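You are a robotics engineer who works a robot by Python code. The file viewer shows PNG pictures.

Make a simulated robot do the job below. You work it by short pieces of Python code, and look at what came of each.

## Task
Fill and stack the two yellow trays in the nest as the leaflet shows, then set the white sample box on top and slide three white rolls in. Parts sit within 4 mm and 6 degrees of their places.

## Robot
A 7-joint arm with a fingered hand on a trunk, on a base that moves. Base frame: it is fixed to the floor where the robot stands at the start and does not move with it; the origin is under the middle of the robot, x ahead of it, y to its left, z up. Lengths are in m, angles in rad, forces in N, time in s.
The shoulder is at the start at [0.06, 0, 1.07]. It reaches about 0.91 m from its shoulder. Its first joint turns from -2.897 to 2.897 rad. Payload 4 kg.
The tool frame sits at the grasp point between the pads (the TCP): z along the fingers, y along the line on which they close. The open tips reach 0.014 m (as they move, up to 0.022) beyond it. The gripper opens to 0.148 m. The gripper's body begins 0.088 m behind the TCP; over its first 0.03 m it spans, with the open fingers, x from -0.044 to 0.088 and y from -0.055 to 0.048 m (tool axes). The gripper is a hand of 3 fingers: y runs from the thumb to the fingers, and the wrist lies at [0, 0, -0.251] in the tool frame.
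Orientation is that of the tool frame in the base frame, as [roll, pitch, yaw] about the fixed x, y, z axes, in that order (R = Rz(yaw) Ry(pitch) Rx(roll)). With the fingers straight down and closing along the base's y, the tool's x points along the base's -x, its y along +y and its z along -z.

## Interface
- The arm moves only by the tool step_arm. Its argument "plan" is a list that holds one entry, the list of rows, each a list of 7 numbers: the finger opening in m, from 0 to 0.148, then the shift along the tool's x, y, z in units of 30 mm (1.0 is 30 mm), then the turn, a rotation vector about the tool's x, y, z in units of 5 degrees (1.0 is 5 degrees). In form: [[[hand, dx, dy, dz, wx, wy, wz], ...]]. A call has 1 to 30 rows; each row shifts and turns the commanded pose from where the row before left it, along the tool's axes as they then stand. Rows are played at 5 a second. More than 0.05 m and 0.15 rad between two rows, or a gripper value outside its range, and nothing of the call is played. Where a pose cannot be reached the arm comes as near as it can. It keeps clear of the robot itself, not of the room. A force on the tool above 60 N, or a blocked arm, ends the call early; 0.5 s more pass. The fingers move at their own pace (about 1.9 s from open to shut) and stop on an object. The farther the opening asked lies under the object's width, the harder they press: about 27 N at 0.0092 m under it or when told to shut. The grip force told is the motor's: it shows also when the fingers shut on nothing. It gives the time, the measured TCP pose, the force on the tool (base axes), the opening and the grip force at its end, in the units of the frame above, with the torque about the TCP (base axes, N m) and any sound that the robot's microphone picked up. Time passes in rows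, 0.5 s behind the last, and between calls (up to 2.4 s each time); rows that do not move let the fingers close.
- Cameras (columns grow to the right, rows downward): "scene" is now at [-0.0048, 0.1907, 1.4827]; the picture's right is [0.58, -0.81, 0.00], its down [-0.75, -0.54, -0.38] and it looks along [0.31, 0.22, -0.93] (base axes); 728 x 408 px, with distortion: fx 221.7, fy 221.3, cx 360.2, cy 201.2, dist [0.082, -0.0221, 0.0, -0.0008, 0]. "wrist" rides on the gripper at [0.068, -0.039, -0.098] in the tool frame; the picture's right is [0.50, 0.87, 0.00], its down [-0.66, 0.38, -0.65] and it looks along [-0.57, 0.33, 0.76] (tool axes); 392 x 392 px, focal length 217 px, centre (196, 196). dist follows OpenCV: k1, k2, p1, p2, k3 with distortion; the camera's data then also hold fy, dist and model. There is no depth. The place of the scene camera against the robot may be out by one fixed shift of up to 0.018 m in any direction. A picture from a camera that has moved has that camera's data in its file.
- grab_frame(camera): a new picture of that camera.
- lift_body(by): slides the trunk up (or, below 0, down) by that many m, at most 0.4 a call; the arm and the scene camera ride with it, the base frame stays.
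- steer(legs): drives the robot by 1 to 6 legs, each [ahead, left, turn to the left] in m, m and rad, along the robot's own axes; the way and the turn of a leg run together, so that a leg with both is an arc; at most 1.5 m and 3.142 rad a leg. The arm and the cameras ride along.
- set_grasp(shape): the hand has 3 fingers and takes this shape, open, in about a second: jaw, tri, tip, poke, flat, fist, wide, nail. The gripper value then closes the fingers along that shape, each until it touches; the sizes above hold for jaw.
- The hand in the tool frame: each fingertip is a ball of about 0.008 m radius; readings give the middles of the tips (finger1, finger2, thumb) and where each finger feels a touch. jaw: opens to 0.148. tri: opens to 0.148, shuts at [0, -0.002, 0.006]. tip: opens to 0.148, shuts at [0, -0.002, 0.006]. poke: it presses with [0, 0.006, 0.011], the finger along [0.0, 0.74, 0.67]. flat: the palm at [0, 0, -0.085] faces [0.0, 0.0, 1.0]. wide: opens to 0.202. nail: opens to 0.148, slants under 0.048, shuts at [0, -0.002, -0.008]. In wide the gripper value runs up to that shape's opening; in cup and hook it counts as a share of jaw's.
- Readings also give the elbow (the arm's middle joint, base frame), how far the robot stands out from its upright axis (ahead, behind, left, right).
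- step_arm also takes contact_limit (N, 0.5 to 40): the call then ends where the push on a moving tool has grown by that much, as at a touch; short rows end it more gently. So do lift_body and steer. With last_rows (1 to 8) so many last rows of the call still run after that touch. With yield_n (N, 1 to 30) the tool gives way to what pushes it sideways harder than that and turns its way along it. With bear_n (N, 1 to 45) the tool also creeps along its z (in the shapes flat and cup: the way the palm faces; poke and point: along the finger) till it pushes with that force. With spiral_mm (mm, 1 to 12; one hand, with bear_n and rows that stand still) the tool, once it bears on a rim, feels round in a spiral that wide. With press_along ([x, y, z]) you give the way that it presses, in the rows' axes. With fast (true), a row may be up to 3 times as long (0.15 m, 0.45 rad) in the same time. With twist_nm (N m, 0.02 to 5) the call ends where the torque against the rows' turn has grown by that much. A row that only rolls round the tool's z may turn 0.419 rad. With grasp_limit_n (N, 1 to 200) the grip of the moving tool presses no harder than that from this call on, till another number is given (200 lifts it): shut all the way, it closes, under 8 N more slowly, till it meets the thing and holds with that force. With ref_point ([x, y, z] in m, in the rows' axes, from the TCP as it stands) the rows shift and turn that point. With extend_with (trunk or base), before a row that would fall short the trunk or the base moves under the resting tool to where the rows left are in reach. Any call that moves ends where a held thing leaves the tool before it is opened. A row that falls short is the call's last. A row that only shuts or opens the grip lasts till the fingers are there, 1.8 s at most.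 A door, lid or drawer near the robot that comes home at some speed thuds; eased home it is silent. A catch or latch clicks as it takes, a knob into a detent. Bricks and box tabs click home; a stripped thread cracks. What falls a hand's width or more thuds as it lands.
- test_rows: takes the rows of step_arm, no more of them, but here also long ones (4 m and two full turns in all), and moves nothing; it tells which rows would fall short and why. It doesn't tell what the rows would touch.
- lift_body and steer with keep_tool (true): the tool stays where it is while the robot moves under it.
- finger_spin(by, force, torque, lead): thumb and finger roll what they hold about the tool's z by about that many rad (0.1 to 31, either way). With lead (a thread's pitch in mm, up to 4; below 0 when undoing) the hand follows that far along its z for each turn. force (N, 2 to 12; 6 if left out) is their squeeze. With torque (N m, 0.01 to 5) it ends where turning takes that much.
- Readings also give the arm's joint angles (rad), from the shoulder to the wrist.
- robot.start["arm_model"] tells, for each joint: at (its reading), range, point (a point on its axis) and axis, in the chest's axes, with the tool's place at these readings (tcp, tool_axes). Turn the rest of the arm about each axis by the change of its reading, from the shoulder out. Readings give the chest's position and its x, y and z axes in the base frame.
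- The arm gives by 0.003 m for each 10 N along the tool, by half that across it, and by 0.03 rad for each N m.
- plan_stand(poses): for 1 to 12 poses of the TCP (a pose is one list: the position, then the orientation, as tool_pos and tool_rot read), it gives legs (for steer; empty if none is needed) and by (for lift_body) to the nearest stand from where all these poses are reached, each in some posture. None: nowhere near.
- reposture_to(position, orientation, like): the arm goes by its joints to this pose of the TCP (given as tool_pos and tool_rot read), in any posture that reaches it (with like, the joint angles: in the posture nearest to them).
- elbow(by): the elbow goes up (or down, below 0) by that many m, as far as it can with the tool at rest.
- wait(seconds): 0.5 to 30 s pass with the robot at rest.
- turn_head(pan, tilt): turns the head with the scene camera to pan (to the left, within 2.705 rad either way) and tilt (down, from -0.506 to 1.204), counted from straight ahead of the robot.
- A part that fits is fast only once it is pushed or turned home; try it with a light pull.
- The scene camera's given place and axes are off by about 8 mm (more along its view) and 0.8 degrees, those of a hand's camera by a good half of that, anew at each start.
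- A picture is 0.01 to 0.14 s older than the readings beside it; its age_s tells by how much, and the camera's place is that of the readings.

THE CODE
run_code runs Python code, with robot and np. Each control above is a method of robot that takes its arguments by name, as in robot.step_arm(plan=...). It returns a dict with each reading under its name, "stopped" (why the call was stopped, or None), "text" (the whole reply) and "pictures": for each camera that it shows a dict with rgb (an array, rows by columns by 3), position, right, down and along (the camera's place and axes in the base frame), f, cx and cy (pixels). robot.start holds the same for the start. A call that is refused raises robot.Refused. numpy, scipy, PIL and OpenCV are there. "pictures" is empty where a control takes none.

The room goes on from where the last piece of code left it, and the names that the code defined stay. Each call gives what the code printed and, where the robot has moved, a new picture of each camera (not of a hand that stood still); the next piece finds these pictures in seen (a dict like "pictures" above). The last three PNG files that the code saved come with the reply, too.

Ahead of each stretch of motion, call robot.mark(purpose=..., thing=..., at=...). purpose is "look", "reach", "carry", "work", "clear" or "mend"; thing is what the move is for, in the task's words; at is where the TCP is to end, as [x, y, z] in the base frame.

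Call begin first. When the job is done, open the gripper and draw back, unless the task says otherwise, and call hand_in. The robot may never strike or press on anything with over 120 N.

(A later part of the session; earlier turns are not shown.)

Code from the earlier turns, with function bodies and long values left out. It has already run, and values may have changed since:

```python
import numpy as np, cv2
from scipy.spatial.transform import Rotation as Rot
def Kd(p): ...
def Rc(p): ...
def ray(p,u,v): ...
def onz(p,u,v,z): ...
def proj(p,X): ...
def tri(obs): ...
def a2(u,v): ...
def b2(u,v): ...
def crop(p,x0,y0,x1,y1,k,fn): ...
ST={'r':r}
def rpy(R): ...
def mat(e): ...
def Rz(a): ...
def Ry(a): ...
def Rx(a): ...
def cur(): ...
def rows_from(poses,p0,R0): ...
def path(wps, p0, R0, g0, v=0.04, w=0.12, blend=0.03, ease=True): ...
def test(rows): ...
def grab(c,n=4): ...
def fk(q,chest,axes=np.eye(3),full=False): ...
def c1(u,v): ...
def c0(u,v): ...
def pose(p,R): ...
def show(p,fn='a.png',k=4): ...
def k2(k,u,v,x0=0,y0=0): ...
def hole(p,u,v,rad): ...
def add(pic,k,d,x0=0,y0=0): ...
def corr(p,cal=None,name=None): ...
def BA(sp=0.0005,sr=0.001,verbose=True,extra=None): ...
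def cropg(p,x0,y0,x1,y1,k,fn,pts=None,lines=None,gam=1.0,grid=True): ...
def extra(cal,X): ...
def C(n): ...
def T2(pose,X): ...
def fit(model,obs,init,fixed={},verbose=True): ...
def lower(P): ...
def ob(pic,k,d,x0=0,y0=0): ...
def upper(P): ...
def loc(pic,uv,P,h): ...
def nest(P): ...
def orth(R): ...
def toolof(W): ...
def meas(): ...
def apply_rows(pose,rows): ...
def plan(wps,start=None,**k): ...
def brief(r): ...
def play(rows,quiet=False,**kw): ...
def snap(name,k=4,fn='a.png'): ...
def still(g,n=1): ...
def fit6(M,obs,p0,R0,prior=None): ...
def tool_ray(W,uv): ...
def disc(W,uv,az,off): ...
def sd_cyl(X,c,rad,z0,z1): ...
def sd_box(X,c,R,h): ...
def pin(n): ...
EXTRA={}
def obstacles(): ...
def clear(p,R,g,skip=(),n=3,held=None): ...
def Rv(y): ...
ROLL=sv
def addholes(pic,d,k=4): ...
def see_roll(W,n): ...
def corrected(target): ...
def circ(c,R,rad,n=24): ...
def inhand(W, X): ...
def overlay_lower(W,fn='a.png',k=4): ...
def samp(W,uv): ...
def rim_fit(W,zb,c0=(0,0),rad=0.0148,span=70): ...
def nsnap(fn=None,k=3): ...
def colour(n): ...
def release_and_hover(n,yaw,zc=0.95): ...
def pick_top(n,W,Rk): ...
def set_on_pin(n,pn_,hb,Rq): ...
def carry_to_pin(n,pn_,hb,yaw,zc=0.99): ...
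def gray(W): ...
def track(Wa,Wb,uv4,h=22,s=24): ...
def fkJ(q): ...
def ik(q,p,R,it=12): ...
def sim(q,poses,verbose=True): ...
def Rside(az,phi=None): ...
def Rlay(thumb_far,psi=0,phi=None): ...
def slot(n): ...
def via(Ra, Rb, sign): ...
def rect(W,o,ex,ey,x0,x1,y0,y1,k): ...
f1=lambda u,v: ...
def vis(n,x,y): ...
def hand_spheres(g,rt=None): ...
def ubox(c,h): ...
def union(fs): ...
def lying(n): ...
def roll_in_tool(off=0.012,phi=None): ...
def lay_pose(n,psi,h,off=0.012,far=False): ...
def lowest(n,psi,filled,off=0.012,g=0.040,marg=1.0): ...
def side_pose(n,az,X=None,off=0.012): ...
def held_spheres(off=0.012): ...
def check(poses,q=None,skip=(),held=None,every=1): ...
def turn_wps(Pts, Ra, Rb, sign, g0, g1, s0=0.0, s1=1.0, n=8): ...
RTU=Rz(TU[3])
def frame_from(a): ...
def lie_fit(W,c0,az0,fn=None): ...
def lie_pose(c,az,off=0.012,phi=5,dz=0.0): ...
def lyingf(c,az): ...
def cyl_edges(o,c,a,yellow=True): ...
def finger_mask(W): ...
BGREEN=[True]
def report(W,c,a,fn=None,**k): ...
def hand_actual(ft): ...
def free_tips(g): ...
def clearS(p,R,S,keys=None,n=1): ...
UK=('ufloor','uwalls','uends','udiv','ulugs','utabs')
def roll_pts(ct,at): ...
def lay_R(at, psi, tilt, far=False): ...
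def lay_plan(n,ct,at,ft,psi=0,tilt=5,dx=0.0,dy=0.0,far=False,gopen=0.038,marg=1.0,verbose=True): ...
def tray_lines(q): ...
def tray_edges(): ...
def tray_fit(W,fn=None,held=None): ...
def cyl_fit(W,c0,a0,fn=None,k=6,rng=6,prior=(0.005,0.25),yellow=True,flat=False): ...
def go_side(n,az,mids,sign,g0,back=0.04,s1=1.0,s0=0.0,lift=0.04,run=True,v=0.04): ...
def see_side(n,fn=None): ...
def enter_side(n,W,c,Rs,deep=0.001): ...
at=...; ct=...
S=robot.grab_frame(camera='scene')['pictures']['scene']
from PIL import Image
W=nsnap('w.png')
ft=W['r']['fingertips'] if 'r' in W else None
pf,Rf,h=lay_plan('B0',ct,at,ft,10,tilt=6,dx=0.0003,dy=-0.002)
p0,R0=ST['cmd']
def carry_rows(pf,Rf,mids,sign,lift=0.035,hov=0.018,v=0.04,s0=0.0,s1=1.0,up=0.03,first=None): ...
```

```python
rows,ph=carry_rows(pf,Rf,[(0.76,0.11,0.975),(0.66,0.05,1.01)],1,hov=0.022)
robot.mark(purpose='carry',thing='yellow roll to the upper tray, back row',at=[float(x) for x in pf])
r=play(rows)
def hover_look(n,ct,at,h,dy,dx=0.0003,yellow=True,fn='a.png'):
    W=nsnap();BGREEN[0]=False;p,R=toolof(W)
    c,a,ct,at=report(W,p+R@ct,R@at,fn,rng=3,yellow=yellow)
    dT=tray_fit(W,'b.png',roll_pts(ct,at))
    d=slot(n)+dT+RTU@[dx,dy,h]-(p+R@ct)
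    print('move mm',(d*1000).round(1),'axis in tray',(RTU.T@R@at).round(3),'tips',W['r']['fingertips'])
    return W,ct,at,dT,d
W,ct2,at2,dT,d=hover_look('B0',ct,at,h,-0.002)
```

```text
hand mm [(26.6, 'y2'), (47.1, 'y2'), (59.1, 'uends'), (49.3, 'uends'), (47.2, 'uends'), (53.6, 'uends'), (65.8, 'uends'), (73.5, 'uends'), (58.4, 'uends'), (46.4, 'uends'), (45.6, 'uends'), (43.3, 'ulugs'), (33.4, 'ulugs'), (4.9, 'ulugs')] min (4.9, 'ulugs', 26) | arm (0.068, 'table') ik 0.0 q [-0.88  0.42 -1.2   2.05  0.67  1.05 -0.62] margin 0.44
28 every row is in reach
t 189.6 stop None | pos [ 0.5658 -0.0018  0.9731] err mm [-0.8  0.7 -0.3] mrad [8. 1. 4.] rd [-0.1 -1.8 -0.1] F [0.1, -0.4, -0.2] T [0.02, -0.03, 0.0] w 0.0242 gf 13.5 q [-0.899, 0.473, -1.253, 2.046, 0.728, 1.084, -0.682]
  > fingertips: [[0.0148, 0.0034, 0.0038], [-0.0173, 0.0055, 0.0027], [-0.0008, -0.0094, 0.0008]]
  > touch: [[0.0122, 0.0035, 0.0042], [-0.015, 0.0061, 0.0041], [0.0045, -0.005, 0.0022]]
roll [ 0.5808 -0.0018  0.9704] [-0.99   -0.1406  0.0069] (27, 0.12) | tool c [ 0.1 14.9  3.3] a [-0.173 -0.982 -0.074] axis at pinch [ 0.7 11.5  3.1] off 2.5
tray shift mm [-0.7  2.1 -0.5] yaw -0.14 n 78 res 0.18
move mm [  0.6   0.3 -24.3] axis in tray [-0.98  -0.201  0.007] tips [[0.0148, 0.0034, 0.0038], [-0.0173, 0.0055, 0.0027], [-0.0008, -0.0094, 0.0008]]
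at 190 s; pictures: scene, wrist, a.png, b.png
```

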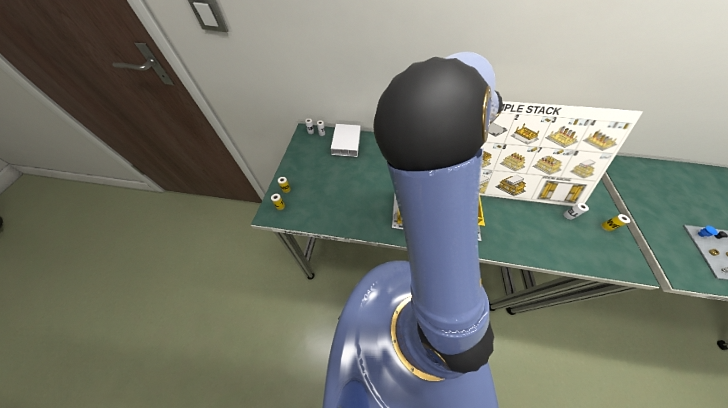

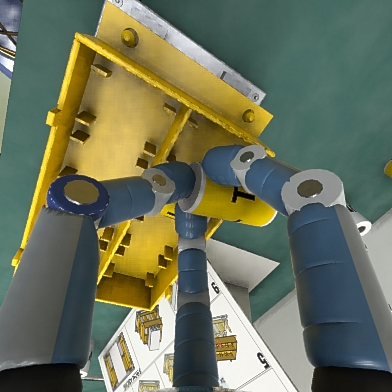

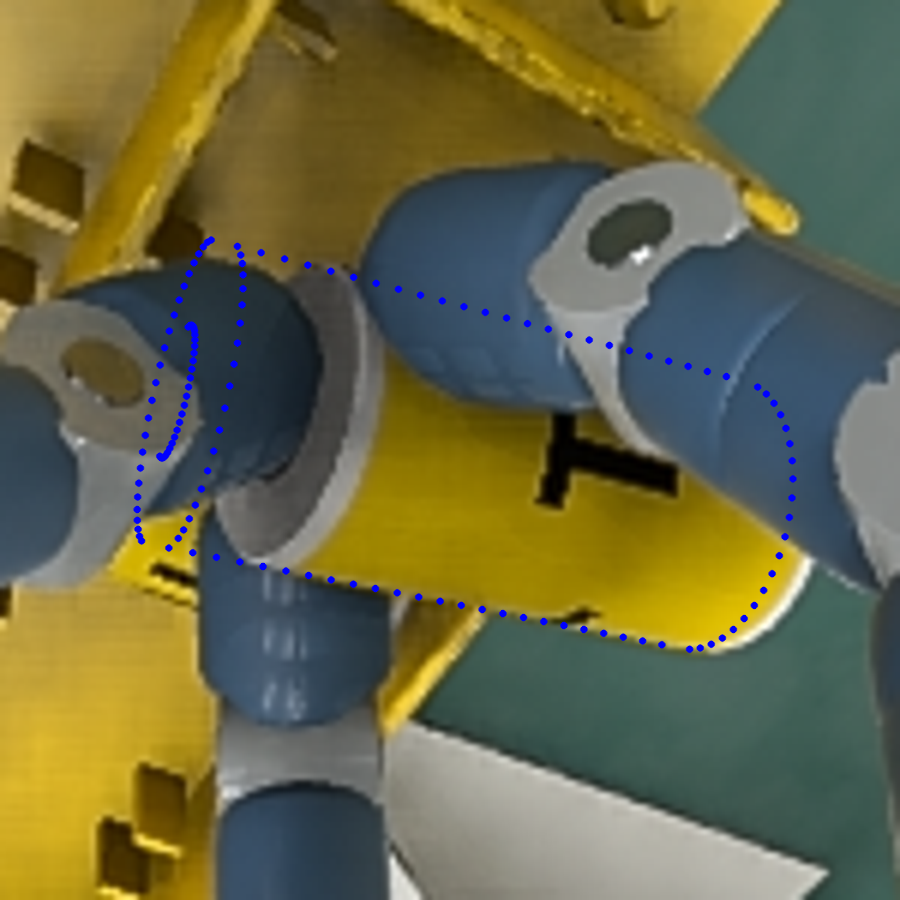

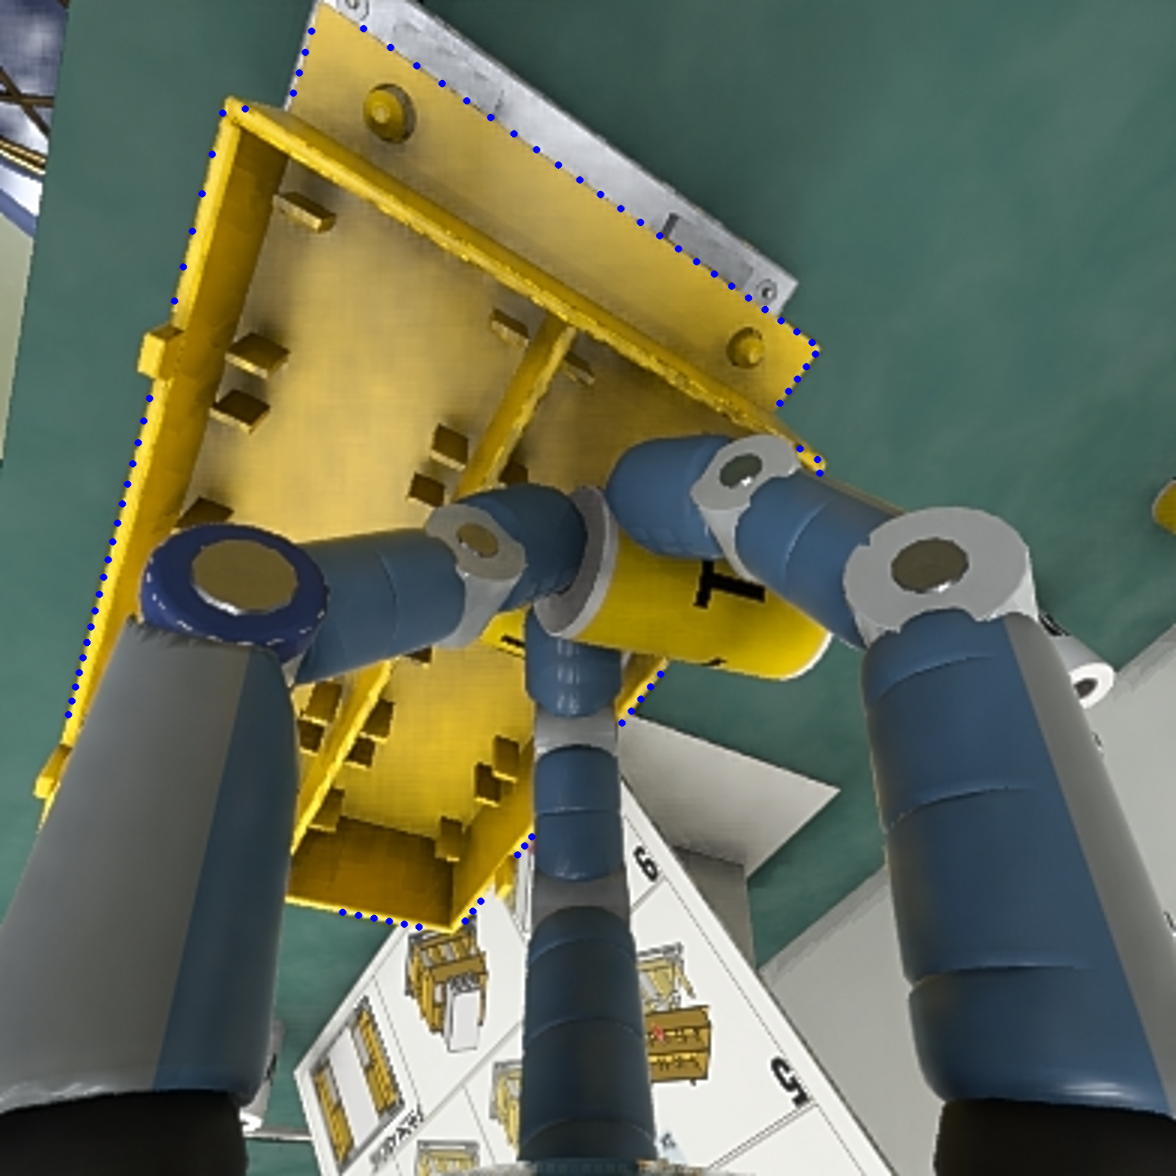

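```python
W=nsnap();p,R=toolof(W)
print(W['r']['fingertips'])
c,a,ct3,at3=report(W,p+R@(ct2-at2*0.009),R@at2,'a.png',rng=4)
```

```text
[[0.0148, 0.0034, 0.0038], [-0.0173, 0.0055, 0.0027], [-0.0008, -0.0094, 0.0008]]
roll [ 0.5895 -0.0005  0.9703] [-0.9895 -0.1439  0.0099] (26, 0.14) | tool c [ 1.6 23.5  3.9] a [-0.176 -0.981 -0.078] axis at pinch [ 0.7 11.5  3. ] off 11.3
at 190 s; pictures: a.png
```

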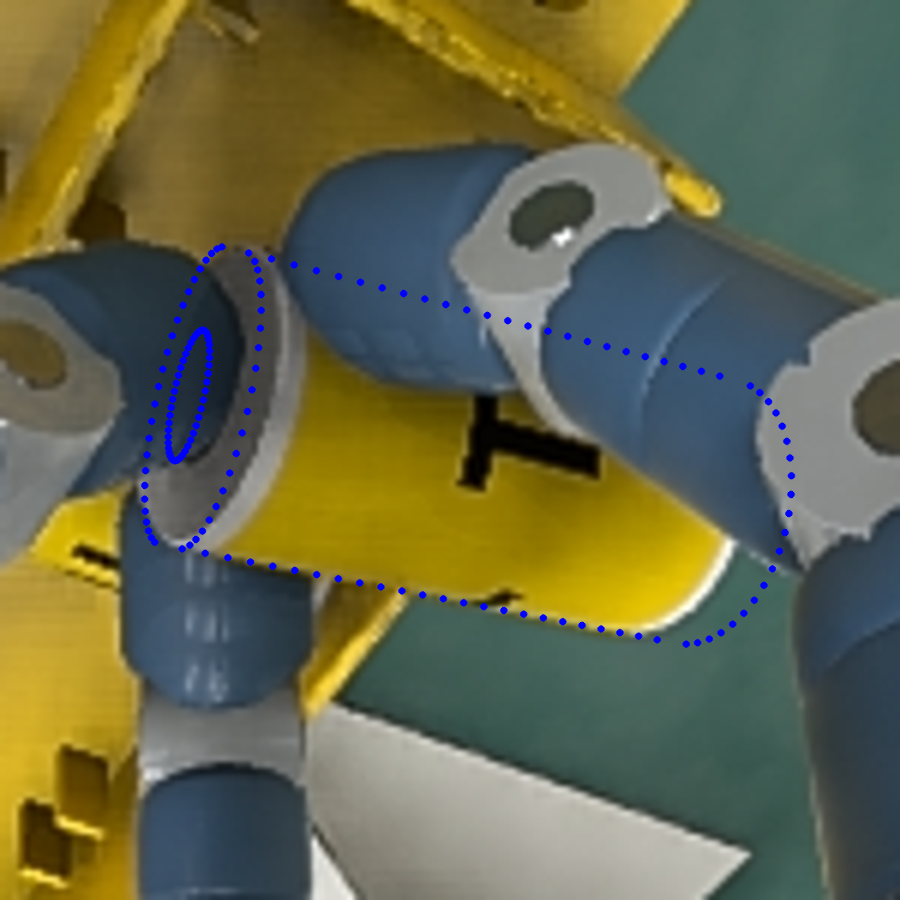

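```python
def multi_fit(W,ct,at,yellow=True,fn='a.png',offs=(0,0.004,0.008),tx=(-15,0,15),tz=(-30,-15,0,15,30)):
    p,R=toolof(W);res=[]
    for o in offs:
        for ax in tx:
            for az in tz:
                a_=Rz(ax)@Rx(az)@at; pin_=np.array([0,0.006,0.004])
                s=(pin_-ct)@at
                c_=ct+at*s-a_*(s+o)
                try: c,a,qq=cyl_fit(W,p+R@c_,R@a_,None,rng=5,yellow=yellow,prior=(0.01,0.4))
                except Exception as e: continue
                res.append((qq[0]-40*qq[1],qq,R.T@(c-p),R.T@a))
    res.sort(key=lambda x:-x[0])
    for x in res[:6]: print(x[1],(x[2]*1000).round(1),x[3].round(3))
    c,a,ct,at=report(W,p+R@res[0][2],R@res[0][3],fn,rng=2,yellow=yellow)
    return c,a,ct,at
c,a,ct3,at3=multi_fit(W,ct,at)
```

```text
(53, 0.12) [-0.9 24.4  6.7] [-0.029 -0.975 -0.221]
(53, 0.13) [-8.4 20.4 13. ] [ 0.295 -0.817 -0.496]
(54, 0.23) [-3.5 24.4  9.1] [ 0.126 -0.924 -0.361]
(51, 0.19) [-1.4 25.6  7.4] [ 0.059 -0.952 -0.3  ]
(48, 0.12) [-1.3 24.1  6.9] [-0.014 -0.973 -0.232]
(47, 0.1) [-2.1 24.   7.7] [ 0.004 -0.969 -0.247]
roll [ 0.5906 -0.0031  0.9665] [-0.9826 -0.0152  0.1853] (49, 0.12) | tool c [-1.6 24.5  7.3] a [-0.018 -0.974 -0.227] axis at pinch [-0.7 11.5  4.5] off 12.4
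at 190 s; pictures: a.png
```

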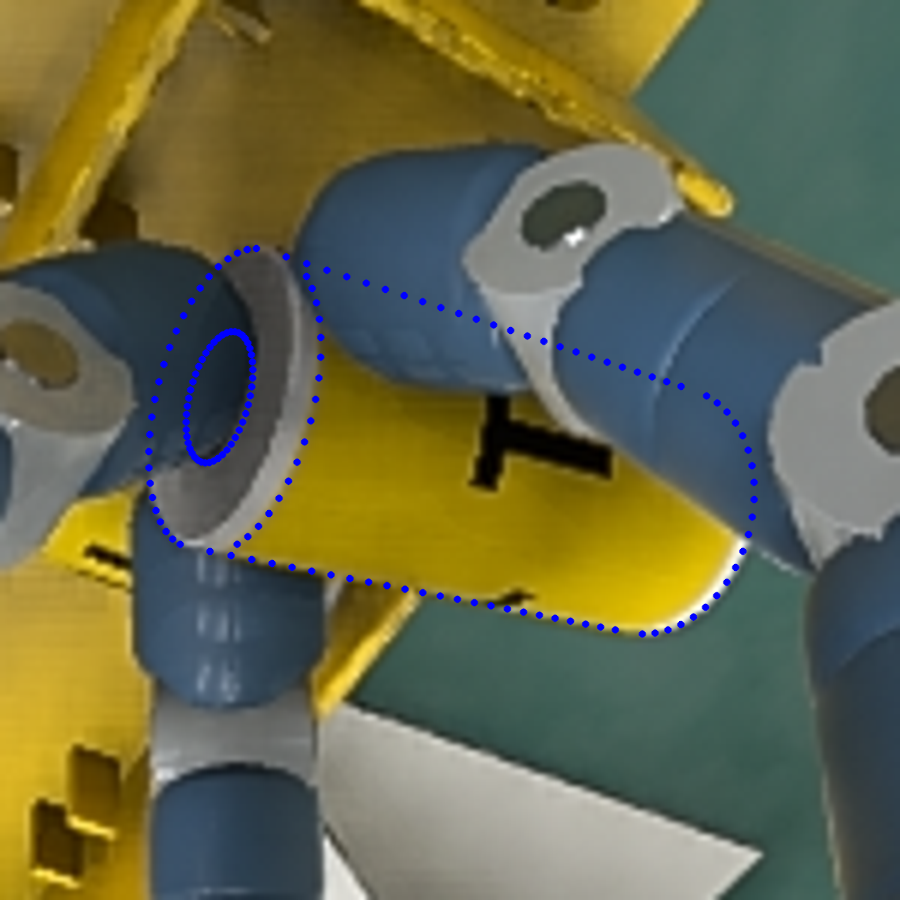

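```python
ct,at=ct3,at3;ft=W['r']['fingertips']
for psi in (10,20):
  for tilt in (6,10):
    lay_plan('B0',ct,at,ft,psi,tilt=tilt,dx=0.0003,dy=-0.002)
pf,Rf,h=lay_plan('B0',ct,at,ft,10,tilt=8,dx=0.0003,dy=-0.002)
p,R=toolof(W);dT=tray_fit(W,None,roll_pts(ct,at))
print(((pf+dT-p)*1000).round(1),np.degrees(Rot.from_matrix(Rf@R.T).as_rotvec()).round(1))
```

```text
B0 psi 10 tilt 6 drop 23.5 (1.0, 'uends') roll gaps [(1.8, 'udiv'), (2.0, 'ulugs'), (2.6, 'uwalls')]
B0 psi 10 tilt 10 drop 23.0 (1.1, 'uends') roll gaps [(1.1, 'udiv'), (1.2, 'ulugs'), (2.5, 'uwalls')]
B0 psi 20 tilt 6 drop 23.0 (1.4, 'udiv') roll gaps [(1.8, 'udiv'), (2.0, 'ulugs'), (2.6, 'uwalls')]
B0 psi 20 tilt 10 drop 20.0 (1.0, 'udiv') roll gaps [(0.7, 'ulugs'), (1.1, 'udiv'), (1.9, 'uwalls')]
B0 psi 10 tilt 8 drop 23.5 (1.3, 'uends') roll gaps [(1.4, 'udiv'), (1.6, 'ulugs'), (2.5, 'uwalls')]
tray shift mm [-0.7  2.1 -0.5] yaw -0.14 n 78 res 0.17
[ -9.2   3.6 -23.5] [-0.5 -2.7 -4.3]
at 190 s; pictures: none, as the robot has not moved
```

```python
pf,Rf,h=lay_plan('B0',ct,at,ft,10,tilt=6,dx=0.0003,dy=-0.002)
t=ST['cmd'][0]+(pf+dT-p)
Rcmd=Rf@R.T@ST['cmd'][1]
r=play(plan([(t+[0,0,0.019],Rcmd,0.0)],v=0.008,w=0.06,ease=False))
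W,ct2,at2,dT,d=hover_look('B0',ct,at,h,-0.002)
```

```text
B0 psi 10 tilt 6 drop 23.5 (1.0, 'uends') roll gaps [(1.8, 'udiv'), (2.0, 'ulugs'), (2.6, 'uwalls')]
t 190.4 stop None | pos [0.5583 0.0038 0.9685] err mm [1.  2.7 0.5] mrad [ 2.  2. -3.] rd [-2.9 -2.5 -1.7] F [0.2, 0.9, 0.1] T [-0.07, -0.02, 0.01] w 0.0243 gf 14.0 q [-1.051, 0.394, -1.346, 2.173, 0.744, 0.923, -0.623]
  > fingertips: [[0.0153, 0.004, 0.0041], [-0.0166, 0.0061, 0.0038], [-0.0002, -0.0091, -0.0001]]
  > touch: [[0.0131, 0.0041, 0.0054], [-0.0143, 0.0057, 0.0037], [0.0039, -0.0046, 0.002]]
roll [0.583  0.001  0.9644] [-0.9908  0.0625  0.1203] (51, 0.1) | tool c [-1.  24.2  6.9] a [-0.021 -0.97  -0.242] axis at pinch [-0.2 11.5  4. ] off 12.2
tray shift mm [0.8 3.6 1. ] yaw -0.21 n 66 res 0.21
move mm [ -0.1  -0.9 -18.8] axis in tray [-0.993  0.001  0.12 ] tips [[0.0153, 0.004, 0.0041], [-0.0166, 0.0061, 0.0038], [-0.0002, -0.0091, -0.0001]]
at 190 s; pictures: scene, wrist, a.png, b.png
```

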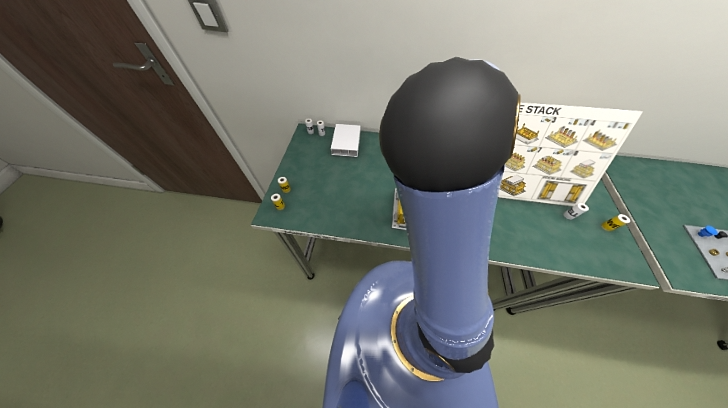

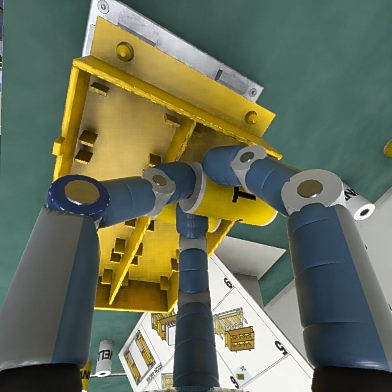

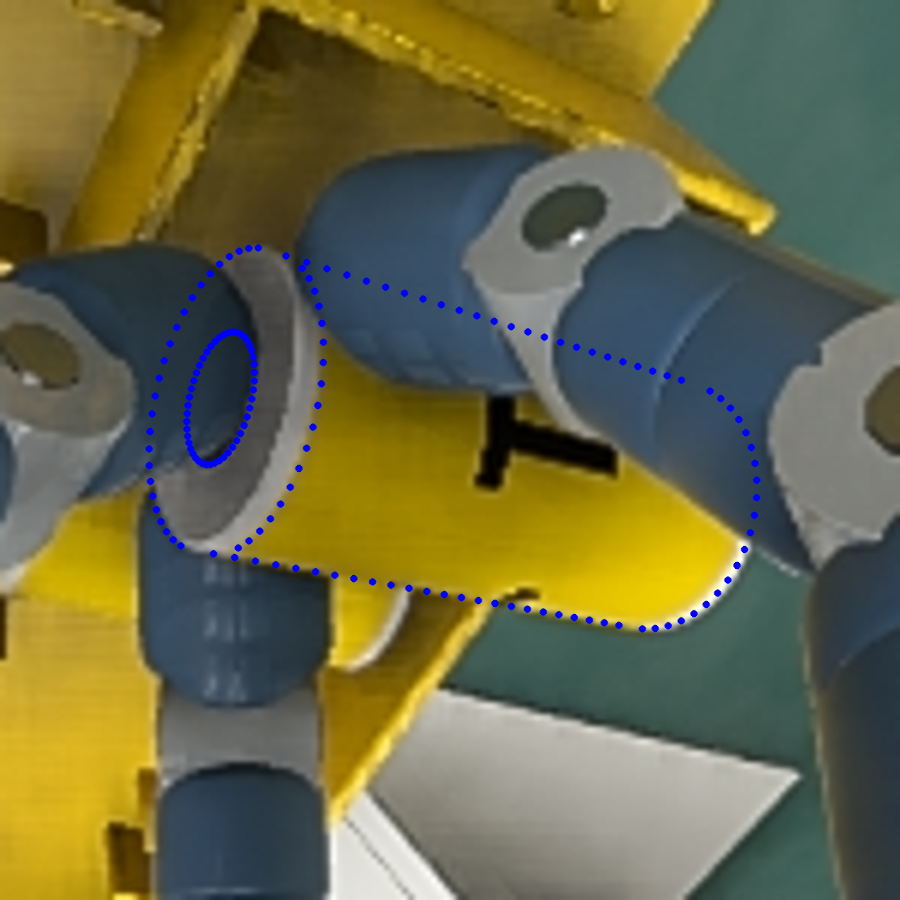

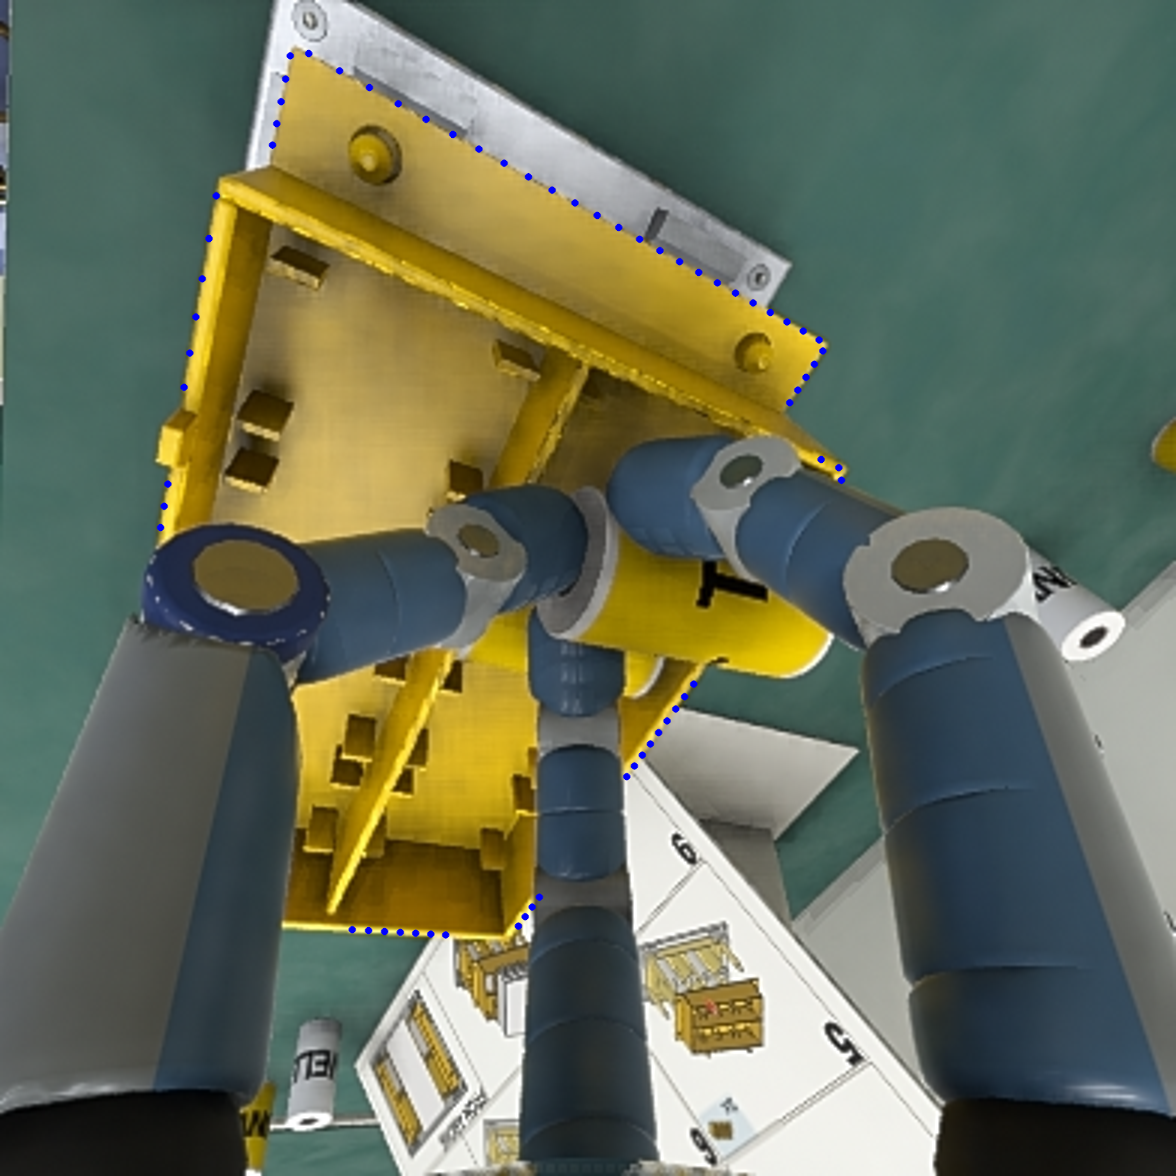

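```python
def lower_release(n,d,gopen=0.04,thing='roll'):
    p0,R0=ST['cmd']
    r=play(plan([(p0+[d[0],d[1],d[2]*0.15],R0,0.0),(p0+d,R0,0.0)],v=0.004,ease=False,blend=0.001),contact_limit=2.5)
    return r
r=lower_release('B0',d)
if not r['stopped']:
    robot.mark(purpose='clear',thing='yellow roll in the upper tray',at=[float(x) for x in ST['cmd'][0]])
    r=play(still(0.04,2)); print(r.get('sound'), r['text'][-300:])
    EXTRA['LB0']=lying('B0')
W=nsnap('a.png')
```

```text
t 191.9 stop None | pos [0.5584 0.0018 0.9495] err mm [1.2 1.5 0.3] mrad [ 2.  3. -1.] rd [-2.  -2.5 -0.2] F [-0.4, 0.2, -0.5] T [-0.04, 0.02, 0.03] w 0.024 gf 13.9 q [-0.99, 0.433, -1.288, 2.197, 0.808, 0.894, -0.686]
  > fingertips: [[0.0153, 0.004, 0.0041], [-0.0166, 0.0061, 0.0038], [-0.0001, -0.0092, 0.001]]
  > touch: [[0.0137, 0.0041, 0.0054], [-0.0145, 0.0068, 0.004], [0.0043, -0.0045, 0.0022]]
t 193.3 stop None | pos [0.5585 0.0018 0.9497] err mm [1.2 1.5 0.5] mrad [ 2.  2. -1.] rd [-2.1 -2.5 -0.2] F [-0.5, 0.1, 0.6] T [0.01, -0.02, 0.01] w 0.0404 gf 0.1 q [-0.99, 0.433, -1.288, 2.197, 0.808, 0.892, -0.686]
  > mean force: [0.06, -0.17, -0.24]
  > fingertips: [[0.0245, 0.0128, 0.0067], [-0.0242, 0.0138, 0.0059], [-0.0003, -0.0273, 0.0051]]
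None 's z of: [4.014, -2.618]
trunk travel left (down, up): [-0.506, 0.084]
robot x, y, heading: [0.1172, 0.0054, 0.001]
stands out: [0.478, 0.308, 0.335, 0.261]
chest position: [0.1202, -0.0005, 1.0715]
chest axes: [[1.0, 0.0, 0.0], [0.0, 1.0, -0.0001], [0.0, 0.0001, 1.0]]
head pan, tilt: [0.101, 1.002]
at 193 s; pictures: scene, wrist, a.png
```

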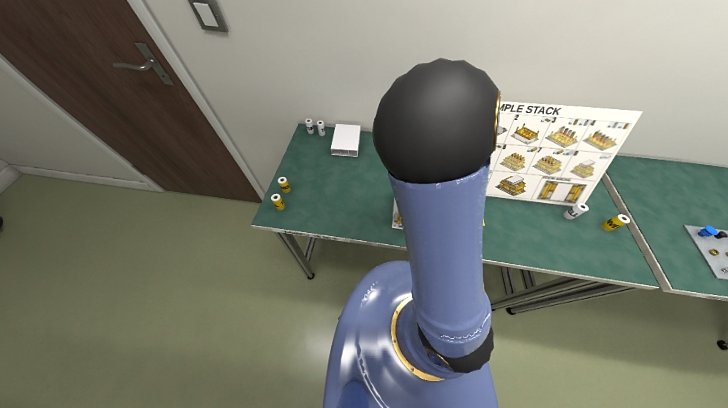

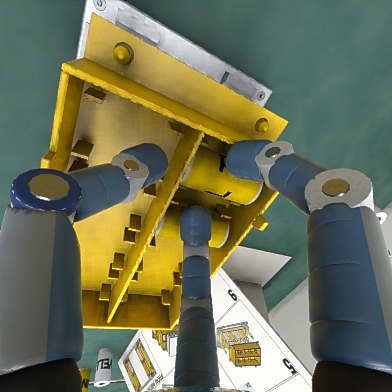

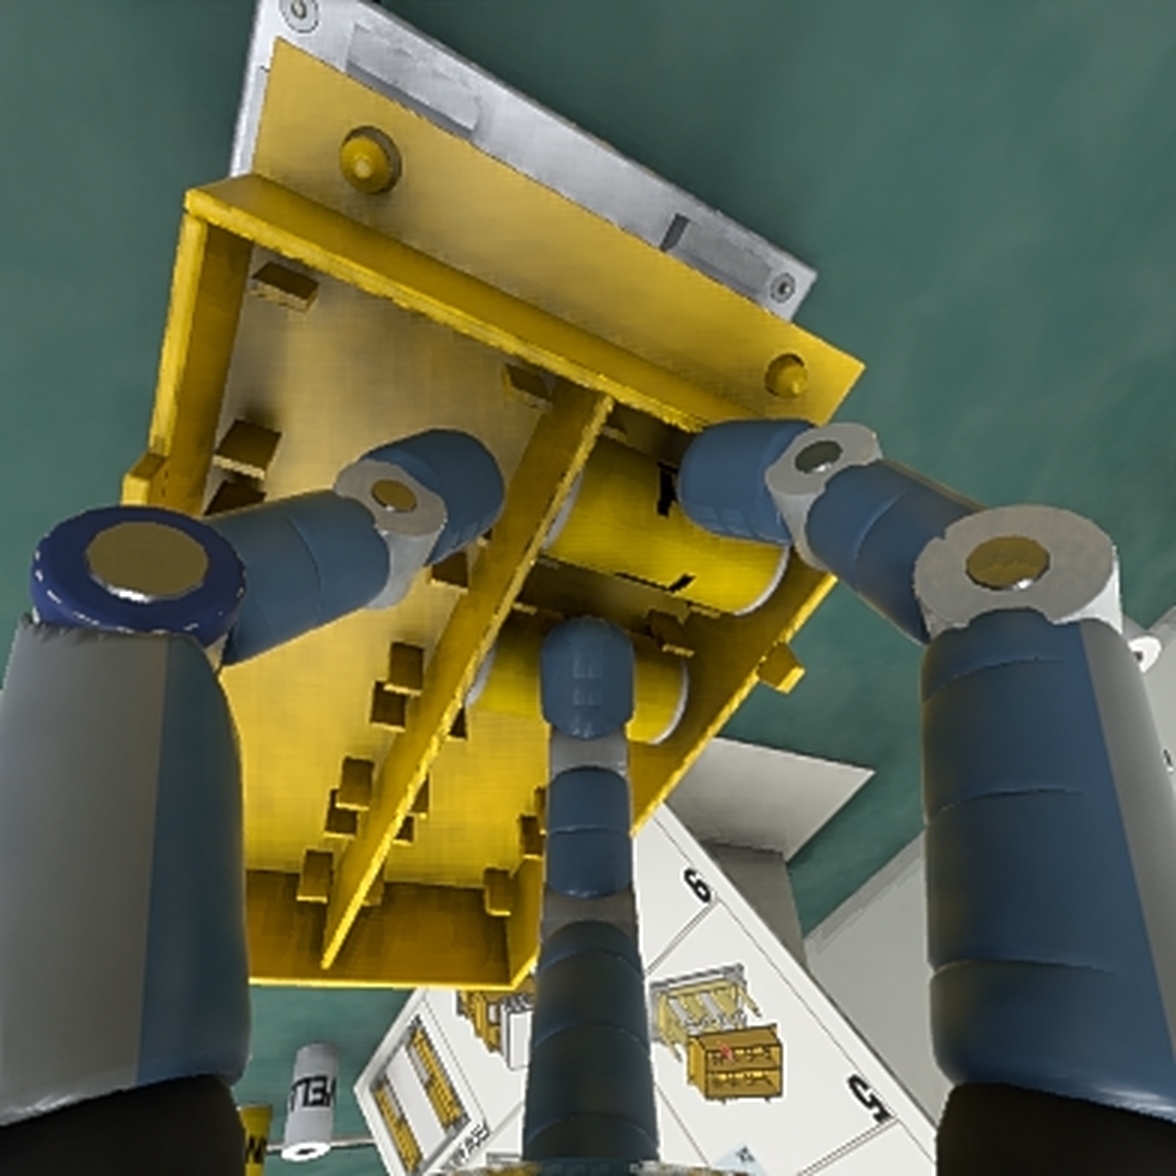

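```python
def seat_check(W,n,yellow=True,fn=None):
    BGREEN[0]=False;dT=tray_fit(W,None)
    c,a,qq=cyl_fit(W,slot(n)+dT,-RTU[:,0],fn,rng=3,prior=(0.004,0.1),yellow=yellow,flat=True)
    print(n,'off mm',((c-slot(n)-dT)@RTU*1000).round(1),'axis',(a@RTU).round(3),qq)
seat_check(W,'B0',fn='a.png')
print(ROLL['y2'],ROLL['g1'])
for az in (-10,0,10):
    print(az);rows,pg,Rs=go_side('y2',az,[(0.62,0.03,1.02),(0.73,0.09,0.98)],-1,0.04)
```

```text
tray shift mm [1.6 1.7 0.3] yaw -0.15 n 66 res 0.21
B0 off mm [-0.6  0.3 -0.1] axis [-1.     0.003  0.001] (79, 0.27)
[0.8631 0.0723] [ 0.8296 -0.0142]
-10
hand mm [(17.5, 'uends'), (40.0, 'ulugs'), (45.0, 'uends'), (50.6, 'ulugs'), (47.5, 'ulugs'), (50.8, 'uends'), (65.7, 'uends'), (52.6, 'uends'), (42.7, 'uends'), (33.8, 'uends'), (31.8, 'uends'), (41.1, 'uends'), (39.2, 'ufloor'), (23.7, 'ufloor'), (18.8, 'ufloor'), (12.1, 'y2'), (6.5, 'y2')] min (6.3, 'y2', 33) | arm (0.008, 'lowtray') ik 0.0 q [-1.02  1.48 -1.04  1.76  0.54 -0.64 -2.3 ] margin 0.33
28 every row is in reach
0
hand mm [(17.5, 'uends'), (39.7, 'ulugs'), (44.5, 'uends'), (49.8, 'ulugs'), (46.9, 'ulugs'), (49.1, 'uends'), (63.1, 'uends'), (52.4, 'uends'), (41.8, 'uends'), (33.2, 'ulugs'), (29.6, 'ulugs'), (30.6, 'uends'), (13.9, 'uends'), (-10.4, 'uends'), (-25.8, 'ufloor'), (-27.4, 'ufloor'), (-29.0, 'ufloor'), (-29.5, 'ufloor')] min (-29.5, 'ufloor', 34) | arm (0.038, 'table') ik 0.507 q [-0.92  2.06 -2.05  2.07  2.86  0.87 -3.  ] margin 0.0
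29 would fall short: row 21, 22, 23, 24, 25, 26, 27, 28 (row 21: joint 2, 7 at its end (1 is at the shoulder); short by 0.006 m and 0.07 rad; another posture of the arm reaches the last pose; with extend_with the robot looks for a place from which the rows are in reach)
10
hand mm [(17.5, 'uends'), (40.8, 'ulugs'), (49.3, 'ulugs'), (46.0, 'uwalls'), (60.7, 'ulugs'), (48.8, 'uends'), (28.3, 'ulugs'), (30.0, 'uends'), (3.0, 'uends'), (-38.4, 'uends'), (-49.7, 'uends'), (-55.9, 'uends')] min (-55.9, 'uends', 33) | arm (0.035, 'table') ik 0.5301 q [-0.88  2.06 -2.02  2.11  2.86  0.96 -3.  ] margin 0.0
30 would fall short: row 21, 22, 23, 24, 25, 26, 27, 28, 29 (row 21: joint 2, 7 at its end (1 is at the shoulder); short by 0.005 m and 0.07 rad; another posture of the arm reaches the last pose; with extend_with the robot looks for a place from which the rows are in reach)
at 193 s; pictures: scene, wrist, a.png
```

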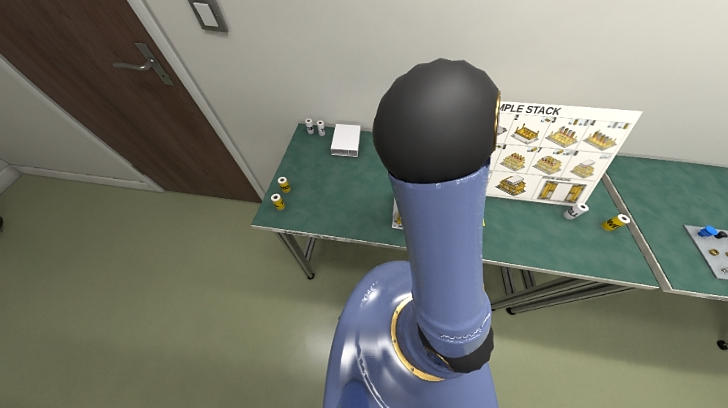

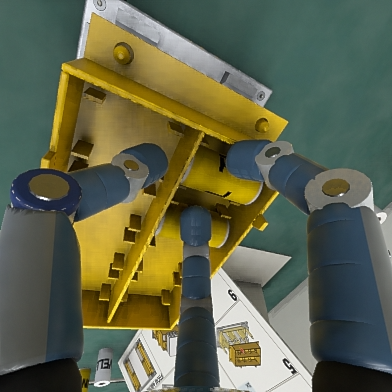

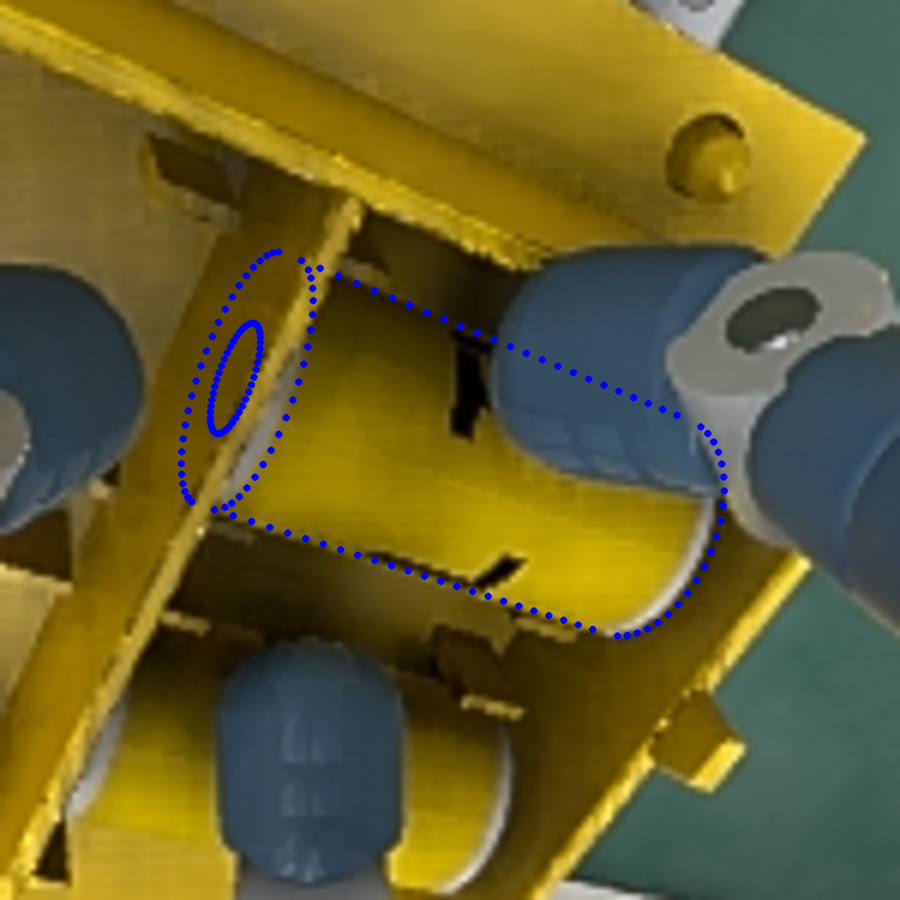

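```python
for az in (-16,-20,-25):
    print(az);rows,pg,Rs=go_side('y2',az,[(0.62,0.05,1.02),(0.73,0.11,0.98)],-1,0.04)
```

```text
-16
hand mm [(17.2, 'uends'), (38.1, 'uends'), (41.4, 'uends'), (48.5, 'uends'), (51.0, 'uends'), (51.9, 'uends'), (66.7, 'uends'), (63.0, 'uends'), (54.0, 'uends'), (44.7, 'uends'), (35.5, 'uends'), (39.9, 'uends'), (51.7, 'y2'), (31.6, 'y2'), (21.8, 'table'), (12.1, 'y2'), (6.5, 'y2')] min (6.3, 'y2', 33) | arm (0.023, 'table') ik 0.0 q [-1.17  1.76 -1.31  1.71  0.43 -0.32 -1.83] margin 0.3
28 every row is in reach
-20
hand mm [(16.9, 'uends'), (38.1, 'uends'), (41.5, 'uends'), (48.8, 'uends'), (51.4, 'uends'), (52.0, 'uends'), (66.5, 'uends'), (67.2, 'uends'), (58.8, 'uends'), (49.9, 'uends'), (39.7, 'uends'), (42.3, 'uends'), (52.2, 'y2'), (31.6, 'y2'), (21.8, 'table'), (12.1, 'y2'), (6.5, 'y2')] min (6.3, 'y2', 33) | arm (0.023, 'table') ik 0.0 q [-1.19  1.82 -1.37  1.67  0.31 -0.18 -1.63] margin 0.24
28 every row is in reach
-25
hand mm [(17.2, 'uends'), (38.2, 'uends'), (42.2, 'uends'), (50.4, 'uends'), (51.2, 'uends'), (54.2, 'uends'), (70.7, 'uends'), (70.5, 'uends'), (64.5, 'uends'), (52.0, 'uends'), (46.2, 'uends'), (52.8, 'uends'), (41.2, 'y2'), (22.8, 'table'), (17.6, 'y2'), (8.1, 'y2'), (6.3, 'y2')] min (6.3, 'y2', 32) | arm (0.023, 'table') ik 0.0 q [-1.19  1.84 -1.4   1.6   0.13 -0.02 -1.43] margin 0.22
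27 every row is in reach
at 193 s; pictures: scene, wrist
```

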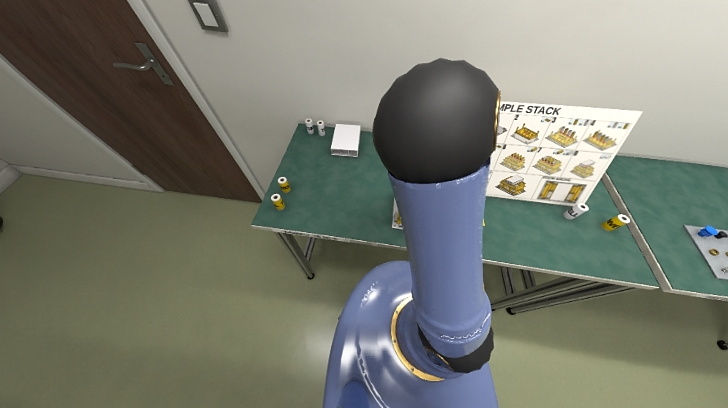

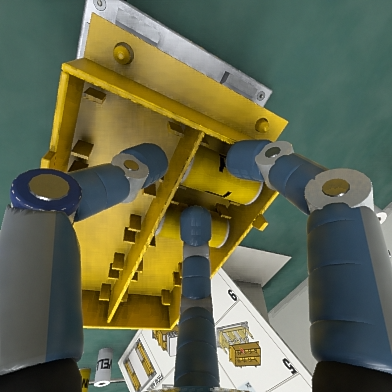

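```python
rows,pg,Rs=go_side('y2',-16,[(0.62,0.05,1.02),(0.73,0.11,0.98)],-1,0.04)
robot.mark(purpose='reach',thing='yellow roll',at=[float(x) for x in pg])
r=play(rows)
W,c=see_side('y2','a.png')
```

```text
hand mm [(17.2, 'uends'), (38.1, 'uends'), (41.4, 'uends'), (48.5, 'uends'), (51.0, 'uends'), (51.9, 'uends'), (66.7, 'uends'), (63.0, 'uends'), (54.0, 'uends'), (44.7, 'uends'), (35.5, 'uends'), (39.9, 'uends'), (51.7, 'y2'), (31.6, 'y2'), (21.8, 'table'), (12.1, 'y2'), (6.5, 'y2')] min (6.3, 'y2', 33) | arm (0.023, 'table') ik 0.0 q [-1.17  1.76 -1.31  1.71  0.43 -0.32 -1.83] margin 0.3
28 every row is in reach
t 199.4 stop None | pos [0.8215 0.0855 0.8891] err mm [0.  2.4 2.1] mrad [ 9.  1. -2.] rd [-1.  -1.7 -3.6] F [0.7, 0.7, 0.4] T [0.03, 0.0, 0.0] w 0.0539 gf 0.0 q [-1.267, 1.7, -1.25, 1.854, 0.475, -0.367, -1.895]
  > fingertips: [[0.0312, 0.0187, 0.0063], [-0.0309, 0.0179, 0.0068], [0.0005, -0.036, 0.0061]]
y2 seen - map mm [-0.5  0.5 -0.1] (138, 0.14)
at 199 s; pictures: scene, wrist, a.png
```

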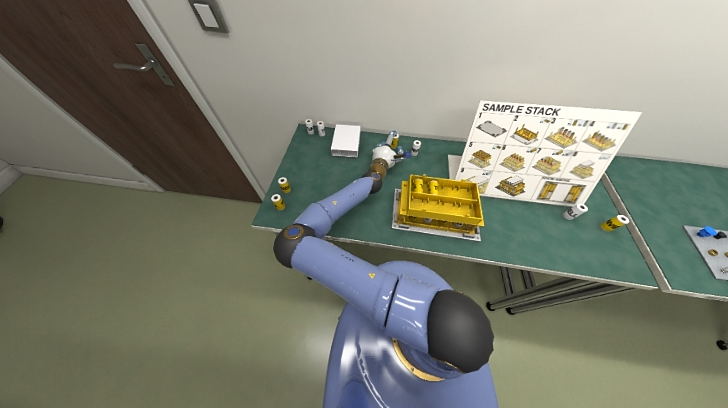

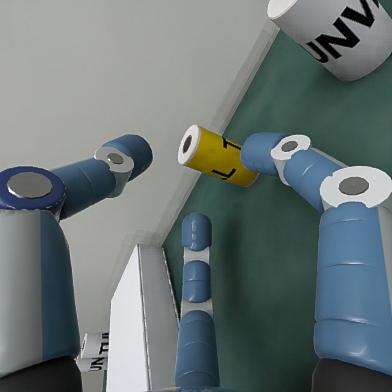

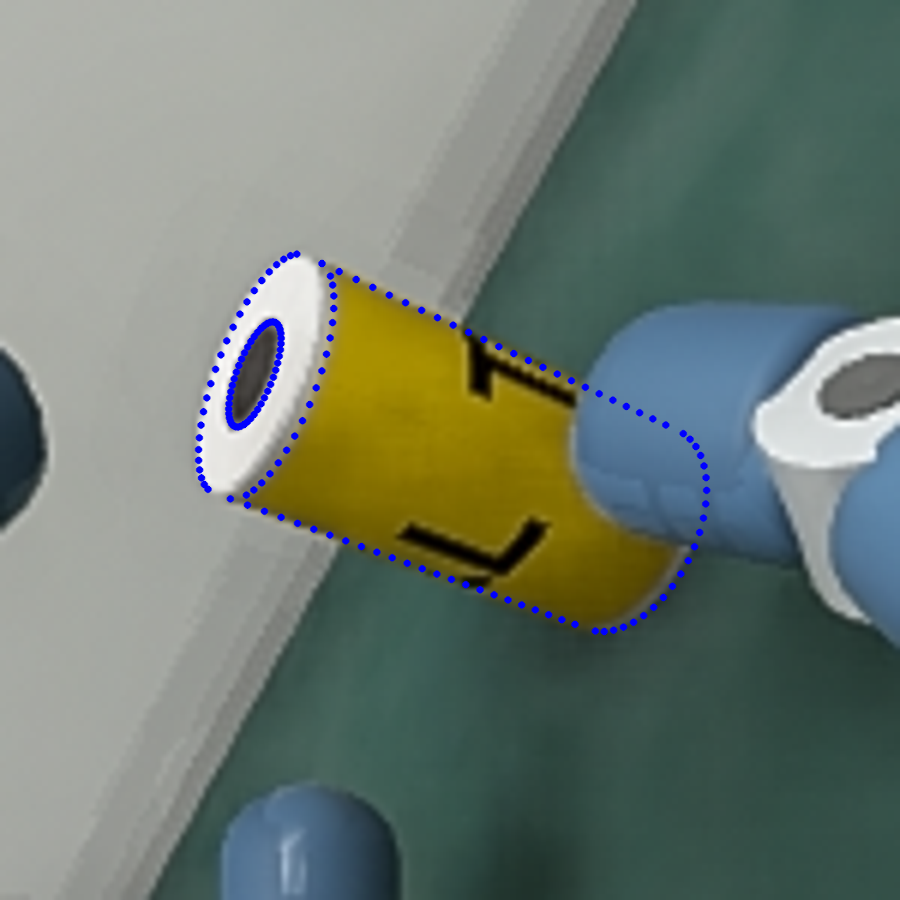

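```python
def grip_side(n,W,c,Rs):
    W,c,a,e=enter_side(n,W,c,Rs);print('e mm',(e*1000).round(1))
    if abs(e[0])<0.003 and -0.0035<e[2]<0.001:
        r=play(still(0.0,2),grasp_limit_n=14)
        W=nsnap();c,a,ct,at=report(W,c,a,'a.png',yellow=n[0]=='y')
        return True,W,ct,at
    return False,W,c,e
ok,W,ct,at=grip_side('y2',W,c,Rs)
```

```text
t 200.8 stop None | pos [0.8613 0.0727 0.8744] err mm [ 1.4  2.6 -0.1] mrad [ 9.  1. -0.] rd [-2.9 -2.3 -0.1] F [-0.2, 0.4, -0.7] T [-0.02, 0.01, -0.02] w 0.0514 gf 0.1 q [-1.152, 1.745, -1.278, 1.707, 0.478, -0.339, -1.892]
  > fingertips: [[0.0299, 0.0171, 0.0064], [-0.0297, 0.0172, 0.0059], [0.0004, -0.034, 0.006]]
roll [0.8636 0.0734 0.8587] [-0.0011 -0.0004  1.    ] (141, 0.25) | tool c [-1.2 15.1  4.6] a [-0.008 -0.987 -0.16 ] axis at pinch [-0.1 11.5  4.1] off 2.8
e mm [-0.1  0.  -1.4]
t 202.9 stop None | pos [0.8608 0.0723 0.8762] err mm [0.8 2.2 1.7] mrad [10. -3.  2.] rd [-2.4 -1.3  0.2] F [-0.5, -0.3, 4.7] T [-0.01, -0.07, 0.01] w 0.0285 gf 14.2 q [-1.154, 1.745, -1.281, 1.709, 0.48, -0.34, -1.892]
  > mean force: [0.06, 0.02, 2.02]
  > fingertips: [[0.0192, 0.0073, 0.0056], [-0.0197, 0.0078, 0.0044], [0.0, -0.0149, 0.0026]]
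  > touch: [[0.0132, 0.0068, 0.004], [-0.014, 0.0086, 0.004], [0.001, -0.0117, 0.0045]]
roll [0.8638 0.0727 0.8586] [-0.0078 -0.0342  0.9994] (59, 0.12) | tool c [-1.  17.   5.6] a [ 0.025 -0.988 -0.154] axis at pinch [ 0.1 11.5  4.8] off 4.6
at 203 s; pictures: scene, wrist, a.png
```

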